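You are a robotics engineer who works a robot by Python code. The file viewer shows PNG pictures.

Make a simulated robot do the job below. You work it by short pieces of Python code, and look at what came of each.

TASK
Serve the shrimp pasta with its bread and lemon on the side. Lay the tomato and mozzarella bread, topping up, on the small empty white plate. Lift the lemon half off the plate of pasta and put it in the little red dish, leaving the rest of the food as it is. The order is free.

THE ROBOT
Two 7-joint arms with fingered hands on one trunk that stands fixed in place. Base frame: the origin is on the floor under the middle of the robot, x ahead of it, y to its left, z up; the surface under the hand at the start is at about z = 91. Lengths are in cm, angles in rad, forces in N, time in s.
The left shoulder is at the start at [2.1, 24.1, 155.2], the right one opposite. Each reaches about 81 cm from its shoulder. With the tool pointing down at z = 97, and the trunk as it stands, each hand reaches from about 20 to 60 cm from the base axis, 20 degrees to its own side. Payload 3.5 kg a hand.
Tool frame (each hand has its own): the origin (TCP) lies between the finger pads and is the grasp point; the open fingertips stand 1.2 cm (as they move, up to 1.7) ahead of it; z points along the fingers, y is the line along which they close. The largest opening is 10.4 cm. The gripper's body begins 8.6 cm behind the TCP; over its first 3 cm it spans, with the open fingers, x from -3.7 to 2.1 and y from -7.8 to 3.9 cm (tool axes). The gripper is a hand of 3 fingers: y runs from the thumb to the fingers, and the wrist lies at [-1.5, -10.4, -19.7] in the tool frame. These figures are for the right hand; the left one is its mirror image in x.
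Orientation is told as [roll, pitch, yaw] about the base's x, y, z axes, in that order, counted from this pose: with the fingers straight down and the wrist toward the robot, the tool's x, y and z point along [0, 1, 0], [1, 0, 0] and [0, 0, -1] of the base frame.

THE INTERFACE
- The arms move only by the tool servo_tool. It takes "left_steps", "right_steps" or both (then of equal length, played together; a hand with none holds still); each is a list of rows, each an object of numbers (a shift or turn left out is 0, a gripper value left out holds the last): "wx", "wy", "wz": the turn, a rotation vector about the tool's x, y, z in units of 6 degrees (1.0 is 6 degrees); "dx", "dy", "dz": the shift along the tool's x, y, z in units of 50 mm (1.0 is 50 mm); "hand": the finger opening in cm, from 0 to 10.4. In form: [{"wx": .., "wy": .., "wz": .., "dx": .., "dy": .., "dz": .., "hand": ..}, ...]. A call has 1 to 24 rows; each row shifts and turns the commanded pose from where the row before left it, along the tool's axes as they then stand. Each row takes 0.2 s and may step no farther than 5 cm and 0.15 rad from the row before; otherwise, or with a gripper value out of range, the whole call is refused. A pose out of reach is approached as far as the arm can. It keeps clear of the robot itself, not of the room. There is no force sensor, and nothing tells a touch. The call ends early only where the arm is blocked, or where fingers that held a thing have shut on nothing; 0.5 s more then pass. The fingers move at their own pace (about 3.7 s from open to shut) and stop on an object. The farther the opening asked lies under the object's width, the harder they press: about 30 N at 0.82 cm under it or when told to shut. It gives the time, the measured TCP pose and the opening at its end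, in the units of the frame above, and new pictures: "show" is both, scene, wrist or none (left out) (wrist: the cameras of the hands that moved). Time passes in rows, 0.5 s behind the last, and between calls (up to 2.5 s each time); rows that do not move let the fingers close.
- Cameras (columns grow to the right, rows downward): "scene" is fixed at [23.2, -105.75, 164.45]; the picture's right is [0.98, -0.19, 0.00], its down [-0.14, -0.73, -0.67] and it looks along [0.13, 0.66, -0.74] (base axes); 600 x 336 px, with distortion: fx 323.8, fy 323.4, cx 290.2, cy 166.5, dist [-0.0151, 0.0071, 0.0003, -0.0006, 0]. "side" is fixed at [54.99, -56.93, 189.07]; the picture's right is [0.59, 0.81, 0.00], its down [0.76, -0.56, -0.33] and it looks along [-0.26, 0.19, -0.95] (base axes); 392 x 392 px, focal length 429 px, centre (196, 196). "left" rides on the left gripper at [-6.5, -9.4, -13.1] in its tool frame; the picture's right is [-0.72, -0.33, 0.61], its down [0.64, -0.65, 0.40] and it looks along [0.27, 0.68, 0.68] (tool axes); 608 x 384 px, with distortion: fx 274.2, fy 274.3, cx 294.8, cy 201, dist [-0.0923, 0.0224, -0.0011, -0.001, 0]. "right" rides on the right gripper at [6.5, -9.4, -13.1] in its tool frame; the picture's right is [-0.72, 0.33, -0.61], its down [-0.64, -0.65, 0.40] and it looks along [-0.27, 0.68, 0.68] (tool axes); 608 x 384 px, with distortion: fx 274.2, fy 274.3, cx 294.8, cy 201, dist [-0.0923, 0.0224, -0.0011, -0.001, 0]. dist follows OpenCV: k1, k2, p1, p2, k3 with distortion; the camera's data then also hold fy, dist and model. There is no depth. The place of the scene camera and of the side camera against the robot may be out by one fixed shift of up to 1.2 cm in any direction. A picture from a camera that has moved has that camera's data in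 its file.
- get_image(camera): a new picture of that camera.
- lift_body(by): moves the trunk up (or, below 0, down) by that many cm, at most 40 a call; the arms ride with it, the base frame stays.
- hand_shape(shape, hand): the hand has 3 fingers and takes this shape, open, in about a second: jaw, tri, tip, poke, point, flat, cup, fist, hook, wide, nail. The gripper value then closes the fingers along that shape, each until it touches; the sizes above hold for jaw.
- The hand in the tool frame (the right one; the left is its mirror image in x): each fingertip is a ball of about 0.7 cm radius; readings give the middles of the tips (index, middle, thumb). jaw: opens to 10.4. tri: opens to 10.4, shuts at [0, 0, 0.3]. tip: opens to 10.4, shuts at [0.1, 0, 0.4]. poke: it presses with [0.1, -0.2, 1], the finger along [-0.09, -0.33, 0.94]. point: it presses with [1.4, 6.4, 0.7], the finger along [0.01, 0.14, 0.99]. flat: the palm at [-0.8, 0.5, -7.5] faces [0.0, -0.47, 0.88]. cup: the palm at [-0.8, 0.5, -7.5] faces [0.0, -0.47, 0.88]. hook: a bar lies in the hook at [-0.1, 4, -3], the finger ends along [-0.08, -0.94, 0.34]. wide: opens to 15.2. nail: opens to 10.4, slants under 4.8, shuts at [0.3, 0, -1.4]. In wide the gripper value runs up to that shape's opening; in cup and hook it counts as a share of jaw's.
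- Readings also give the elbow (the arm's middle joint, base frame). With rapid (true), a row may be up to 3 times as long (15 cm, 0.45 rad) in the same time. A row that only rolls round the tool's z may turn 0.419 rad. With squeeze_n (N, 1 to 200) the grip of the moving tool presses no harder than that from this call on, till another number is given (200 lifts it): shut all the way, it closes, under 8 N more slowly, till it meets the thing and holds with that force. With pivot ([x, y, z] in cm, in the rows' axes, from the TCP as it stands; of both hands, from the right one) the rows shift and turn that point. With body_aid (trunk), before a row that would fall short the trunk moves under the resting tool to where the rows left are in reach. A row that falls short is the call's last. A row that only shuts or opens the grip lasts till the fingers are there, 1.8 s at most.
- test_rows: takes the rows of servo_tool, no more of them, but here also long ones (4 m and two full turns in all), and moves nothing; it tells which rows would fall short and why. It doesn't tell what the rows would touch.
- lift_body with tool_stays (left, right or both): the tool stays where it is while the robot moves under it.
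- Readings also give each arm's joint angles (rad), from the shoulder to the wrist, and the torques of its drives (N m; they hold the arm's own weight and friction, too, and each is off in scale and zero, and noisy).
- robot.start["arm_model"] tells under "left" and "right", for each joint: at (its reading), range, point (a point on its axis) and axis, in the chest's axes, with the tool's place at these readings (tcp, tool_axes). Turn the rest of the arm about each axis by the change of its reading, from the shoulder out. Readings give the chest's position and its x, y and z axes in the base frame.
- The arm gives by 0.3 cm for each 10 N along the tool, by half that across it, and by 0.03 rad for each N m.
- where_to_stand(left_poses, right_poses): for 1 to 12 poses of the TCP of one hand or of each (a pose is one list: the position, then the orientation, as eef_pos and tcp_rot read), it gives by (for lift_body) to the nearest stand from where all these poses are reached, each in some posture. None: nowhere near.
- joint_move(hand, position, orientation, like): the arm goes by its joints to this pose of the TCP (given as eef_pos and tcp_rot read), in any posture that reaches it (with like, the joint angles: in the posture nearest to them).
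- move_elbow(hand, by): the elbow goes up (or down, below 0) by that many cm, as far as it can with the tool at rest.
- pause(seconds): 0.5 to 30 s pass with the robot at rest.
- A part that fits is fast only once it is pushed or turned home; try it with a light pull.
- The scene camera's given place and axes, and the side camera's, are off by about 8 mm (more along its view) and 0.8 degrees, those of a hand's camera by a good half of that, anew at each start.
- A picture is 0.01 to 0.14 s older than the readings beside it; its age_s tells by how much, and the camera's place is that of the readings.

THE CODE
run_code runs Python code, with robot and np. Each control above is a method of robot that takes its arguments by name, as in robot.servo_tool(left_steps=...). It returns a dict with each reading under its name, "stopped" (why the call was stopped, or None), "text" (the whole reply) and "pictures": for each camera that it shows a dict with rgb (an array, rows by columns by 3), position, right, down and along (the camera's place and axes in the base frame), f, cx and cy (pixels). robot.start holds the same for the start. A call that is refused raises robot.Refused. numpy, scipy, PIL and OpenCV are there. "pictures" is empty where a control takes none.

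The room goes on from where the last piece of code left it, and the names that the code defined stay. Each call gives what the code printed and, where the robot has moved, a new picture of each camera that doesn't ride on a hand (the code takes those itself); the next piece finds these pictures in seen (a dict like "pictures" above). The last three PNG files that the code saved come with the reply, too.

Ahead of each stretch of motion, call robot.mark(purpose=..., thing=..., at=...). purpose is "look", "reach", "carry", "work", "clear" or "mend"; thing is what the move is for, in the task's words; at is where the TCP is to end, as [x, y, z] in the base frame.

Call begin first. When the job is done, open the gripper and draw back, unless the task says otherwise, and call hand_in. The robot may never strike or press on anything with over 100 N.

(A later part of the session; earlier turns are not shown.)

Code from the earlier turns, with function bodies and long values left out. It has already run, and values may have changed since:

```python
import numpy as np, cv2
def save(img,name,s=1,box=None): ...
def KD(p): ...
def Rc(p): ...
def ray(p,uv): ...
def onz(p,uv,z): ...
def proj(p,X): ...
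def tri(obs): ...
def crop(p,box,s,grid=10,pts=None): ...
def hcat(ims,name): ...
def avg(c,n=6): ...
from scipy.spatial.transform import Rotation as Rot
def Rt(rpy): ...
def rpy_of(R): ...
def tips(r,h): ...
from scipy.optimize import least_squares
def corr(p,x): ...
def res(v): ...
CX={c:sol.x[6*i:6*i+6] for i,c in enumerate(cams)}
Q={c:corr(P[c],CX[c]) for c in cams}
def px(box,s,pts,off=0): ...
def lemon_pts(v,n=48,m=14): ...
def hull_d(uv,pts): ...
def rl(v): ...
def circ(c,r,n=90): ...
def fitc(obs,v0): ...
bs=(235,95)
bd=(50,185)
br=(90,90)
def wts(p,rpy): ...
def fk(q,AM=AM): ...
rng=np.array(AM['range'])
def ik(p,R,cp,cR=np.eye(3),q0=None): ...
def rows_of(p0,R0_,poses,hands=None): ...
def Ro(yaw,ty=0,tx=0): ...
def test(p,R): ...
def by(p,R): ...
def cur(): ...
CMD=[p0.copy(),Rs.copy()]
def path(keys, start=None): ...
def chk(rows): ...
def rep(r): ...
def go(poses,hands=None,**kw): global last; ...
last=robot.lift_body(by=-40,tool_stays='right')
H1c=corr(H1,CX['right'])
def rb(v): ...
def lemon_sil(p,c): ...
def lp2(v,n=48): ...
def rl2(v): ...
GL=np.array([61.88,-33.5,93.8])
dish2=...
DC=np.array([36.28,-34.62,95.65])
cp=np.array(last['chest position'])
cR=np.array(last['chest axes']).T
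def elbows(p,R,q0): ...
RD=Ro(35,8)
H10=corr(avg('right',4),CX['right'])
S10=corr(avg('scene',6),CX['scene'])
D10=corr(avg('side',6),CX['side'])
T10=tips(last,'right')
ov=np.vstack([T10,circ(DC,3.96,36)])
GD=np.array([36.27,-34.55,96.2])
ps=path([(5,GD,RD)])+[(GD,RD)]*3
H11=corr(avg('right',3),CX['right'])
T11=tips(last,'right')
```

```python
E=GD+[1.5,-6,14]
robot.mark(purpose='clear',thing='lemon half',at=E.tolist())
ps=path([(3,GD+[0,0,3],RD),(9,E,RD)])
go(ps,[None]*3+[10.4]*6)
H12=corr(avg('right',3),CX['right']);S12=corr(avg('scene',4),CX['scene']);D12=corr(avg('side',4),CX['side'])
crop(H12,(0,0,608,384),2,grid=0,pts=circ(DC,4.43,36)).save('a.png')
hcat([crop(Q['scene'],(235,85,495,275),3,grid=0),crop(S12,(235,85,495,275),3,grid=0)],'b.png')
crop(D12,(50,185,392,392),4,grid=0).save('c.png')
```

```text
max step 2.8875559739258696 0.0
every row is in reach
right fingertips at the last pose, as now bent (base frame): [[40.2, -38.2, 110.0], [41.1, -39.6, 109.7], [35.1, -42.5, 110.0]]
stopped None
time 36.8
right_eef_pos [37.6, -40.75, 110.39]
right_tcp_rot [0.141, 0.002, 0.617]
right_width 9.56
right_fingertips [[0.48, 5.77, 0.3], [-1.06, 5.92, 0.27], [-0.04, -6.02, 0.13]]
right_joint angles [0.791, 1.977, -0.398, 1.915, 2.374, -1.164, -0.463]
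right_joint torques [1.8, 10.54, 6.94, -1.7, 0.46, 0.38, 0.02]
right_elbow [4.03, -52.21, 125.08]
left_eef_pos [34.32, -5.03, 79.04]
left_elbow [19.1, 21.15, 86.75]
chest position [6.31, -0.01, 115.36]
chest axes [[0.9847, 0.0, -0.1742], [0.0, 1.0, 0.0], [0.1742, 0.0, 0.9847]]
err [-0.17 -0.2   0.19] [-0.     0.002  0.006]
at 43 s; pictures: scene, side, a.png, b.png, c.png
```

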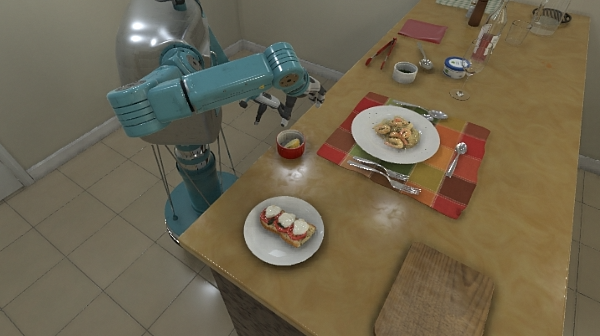

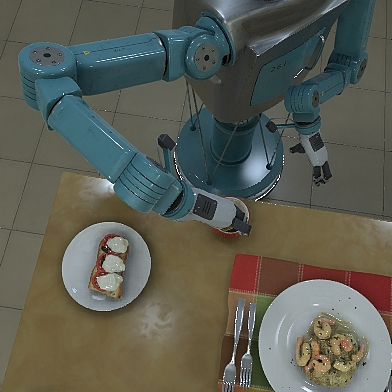

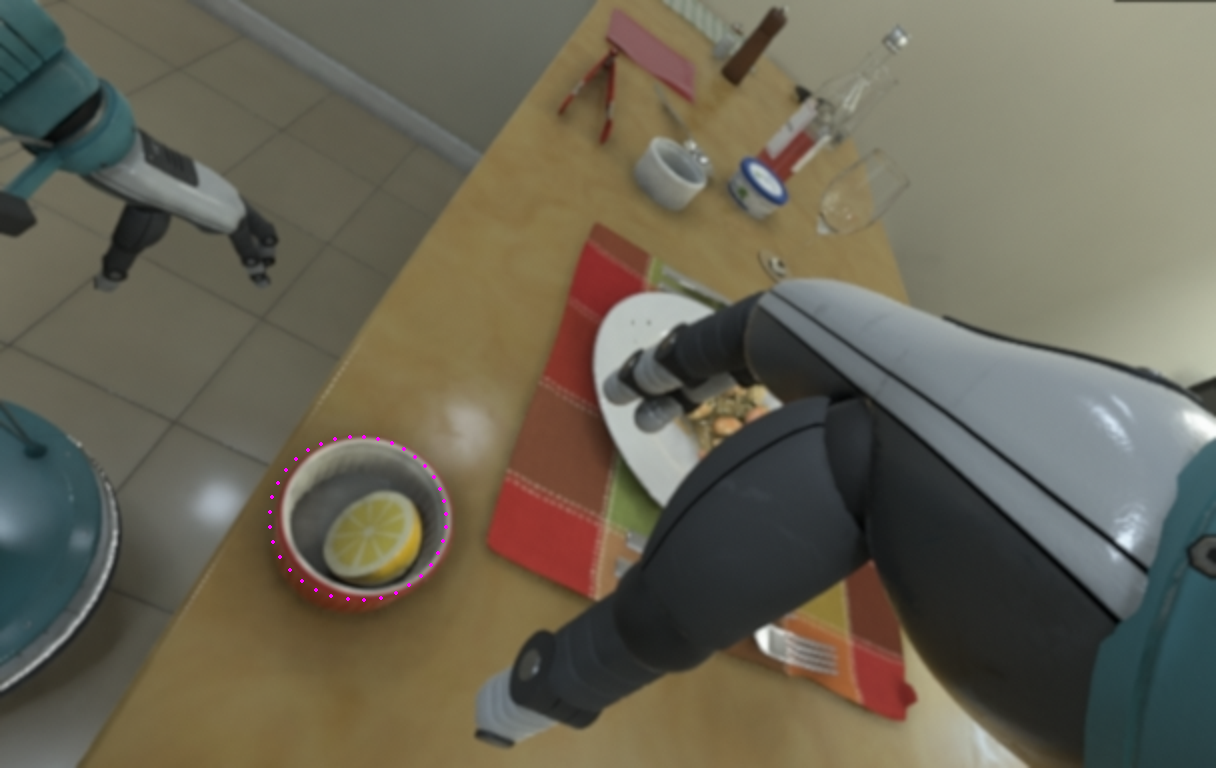

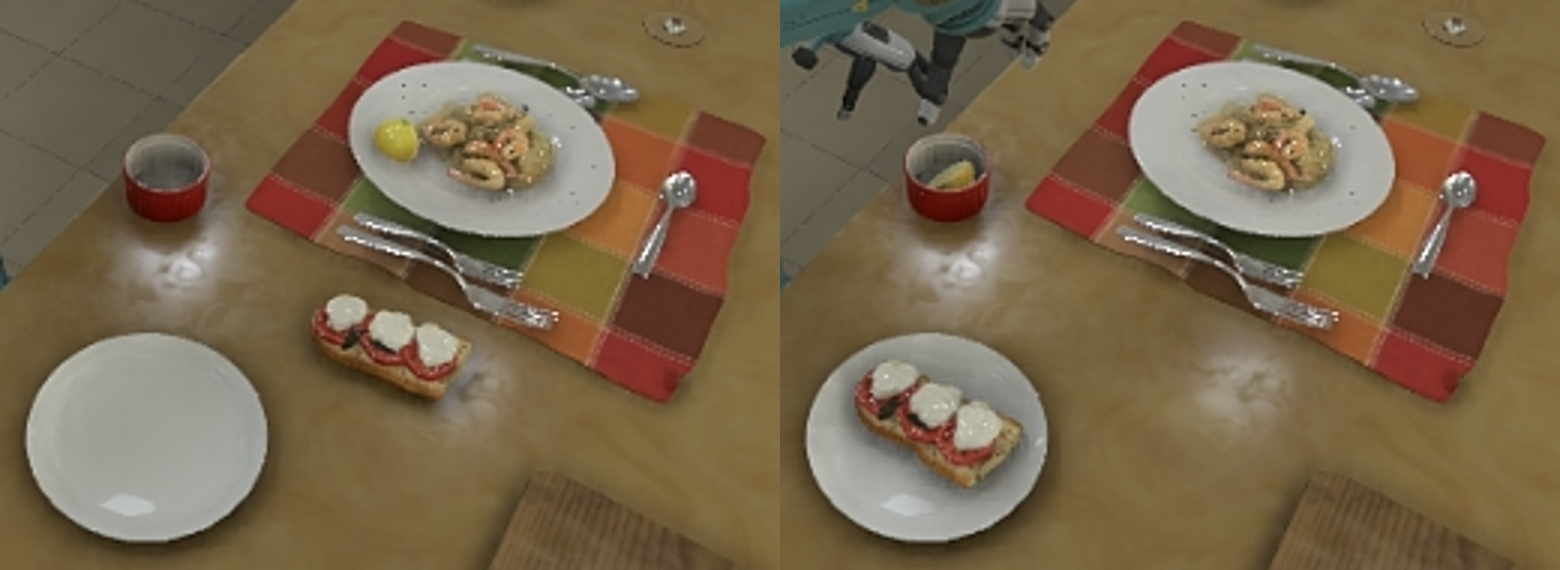

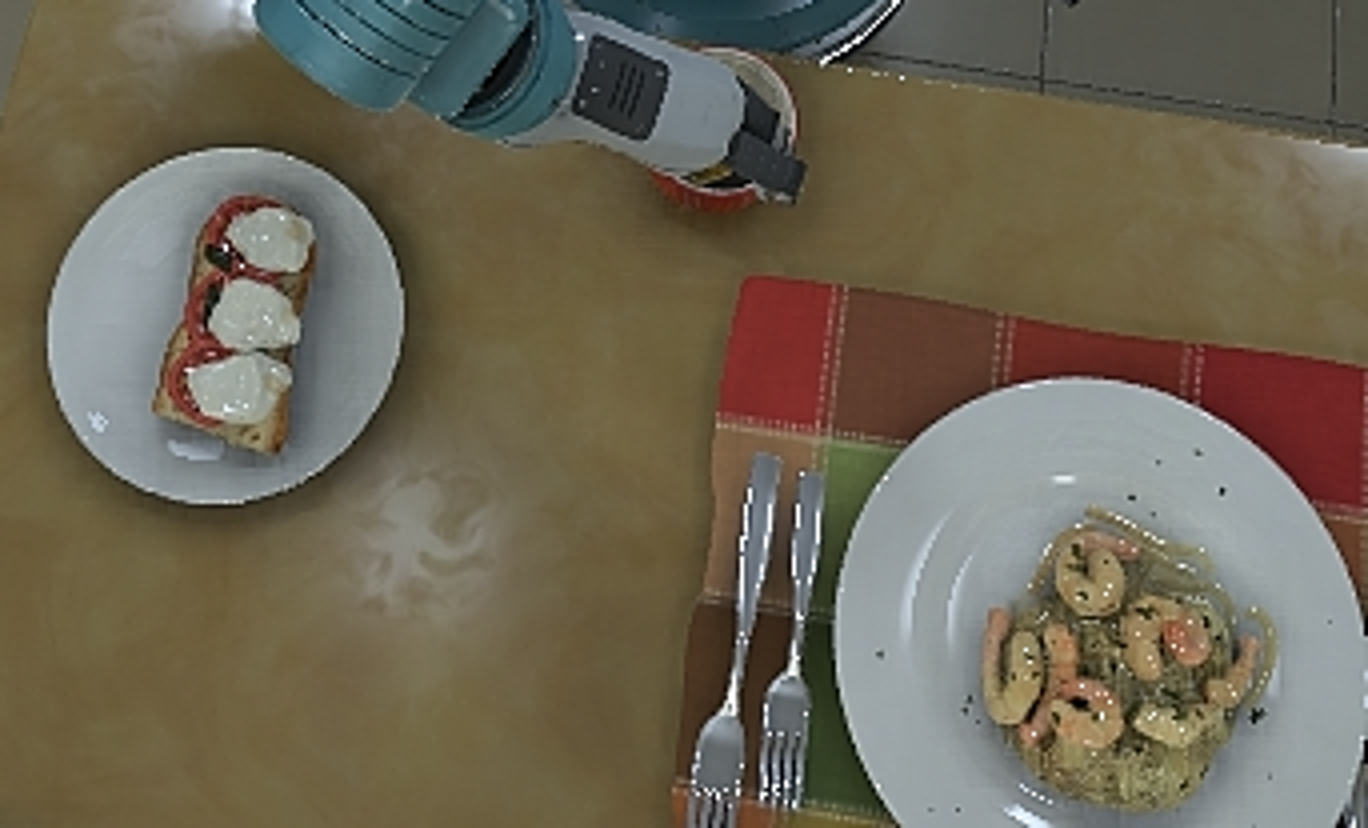

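```python
ims=[robot.get_image(camera='right')['pictures']['right'] for i in range(5)]
hcat([crop(p,(130,210,235,310),3,grid=0) for p in ims],'a.png')
print([float(np.abs(a['rgb'][240:295,158:215].astype(float)-b['rgb'][240:295,158:215]).mean()) for a,b in zip(ims,ims[1:])])
```

```text
[8.629133439659755, 10.81967038809144, 0.8707070707070707, 1.7054758107389687]
at 47 s; pictures: a.png
```

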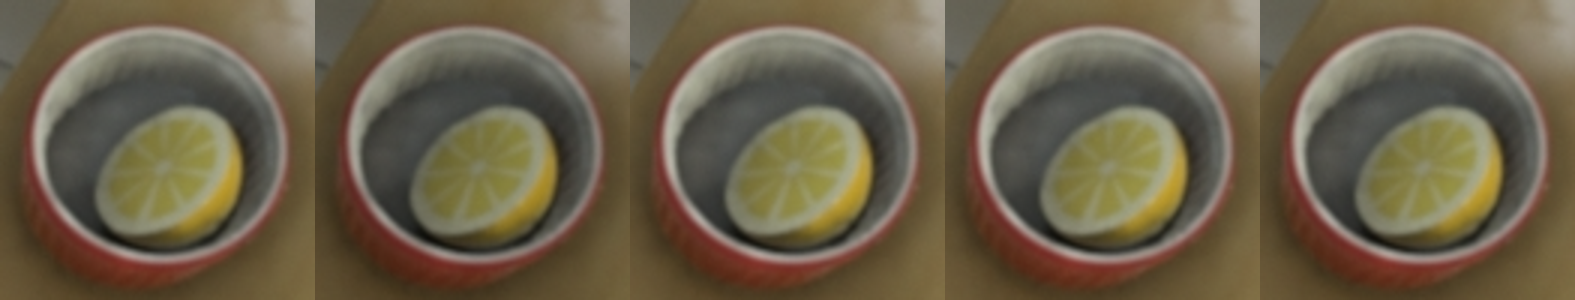

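Request:
hand_in()

```text
Handed in.
```

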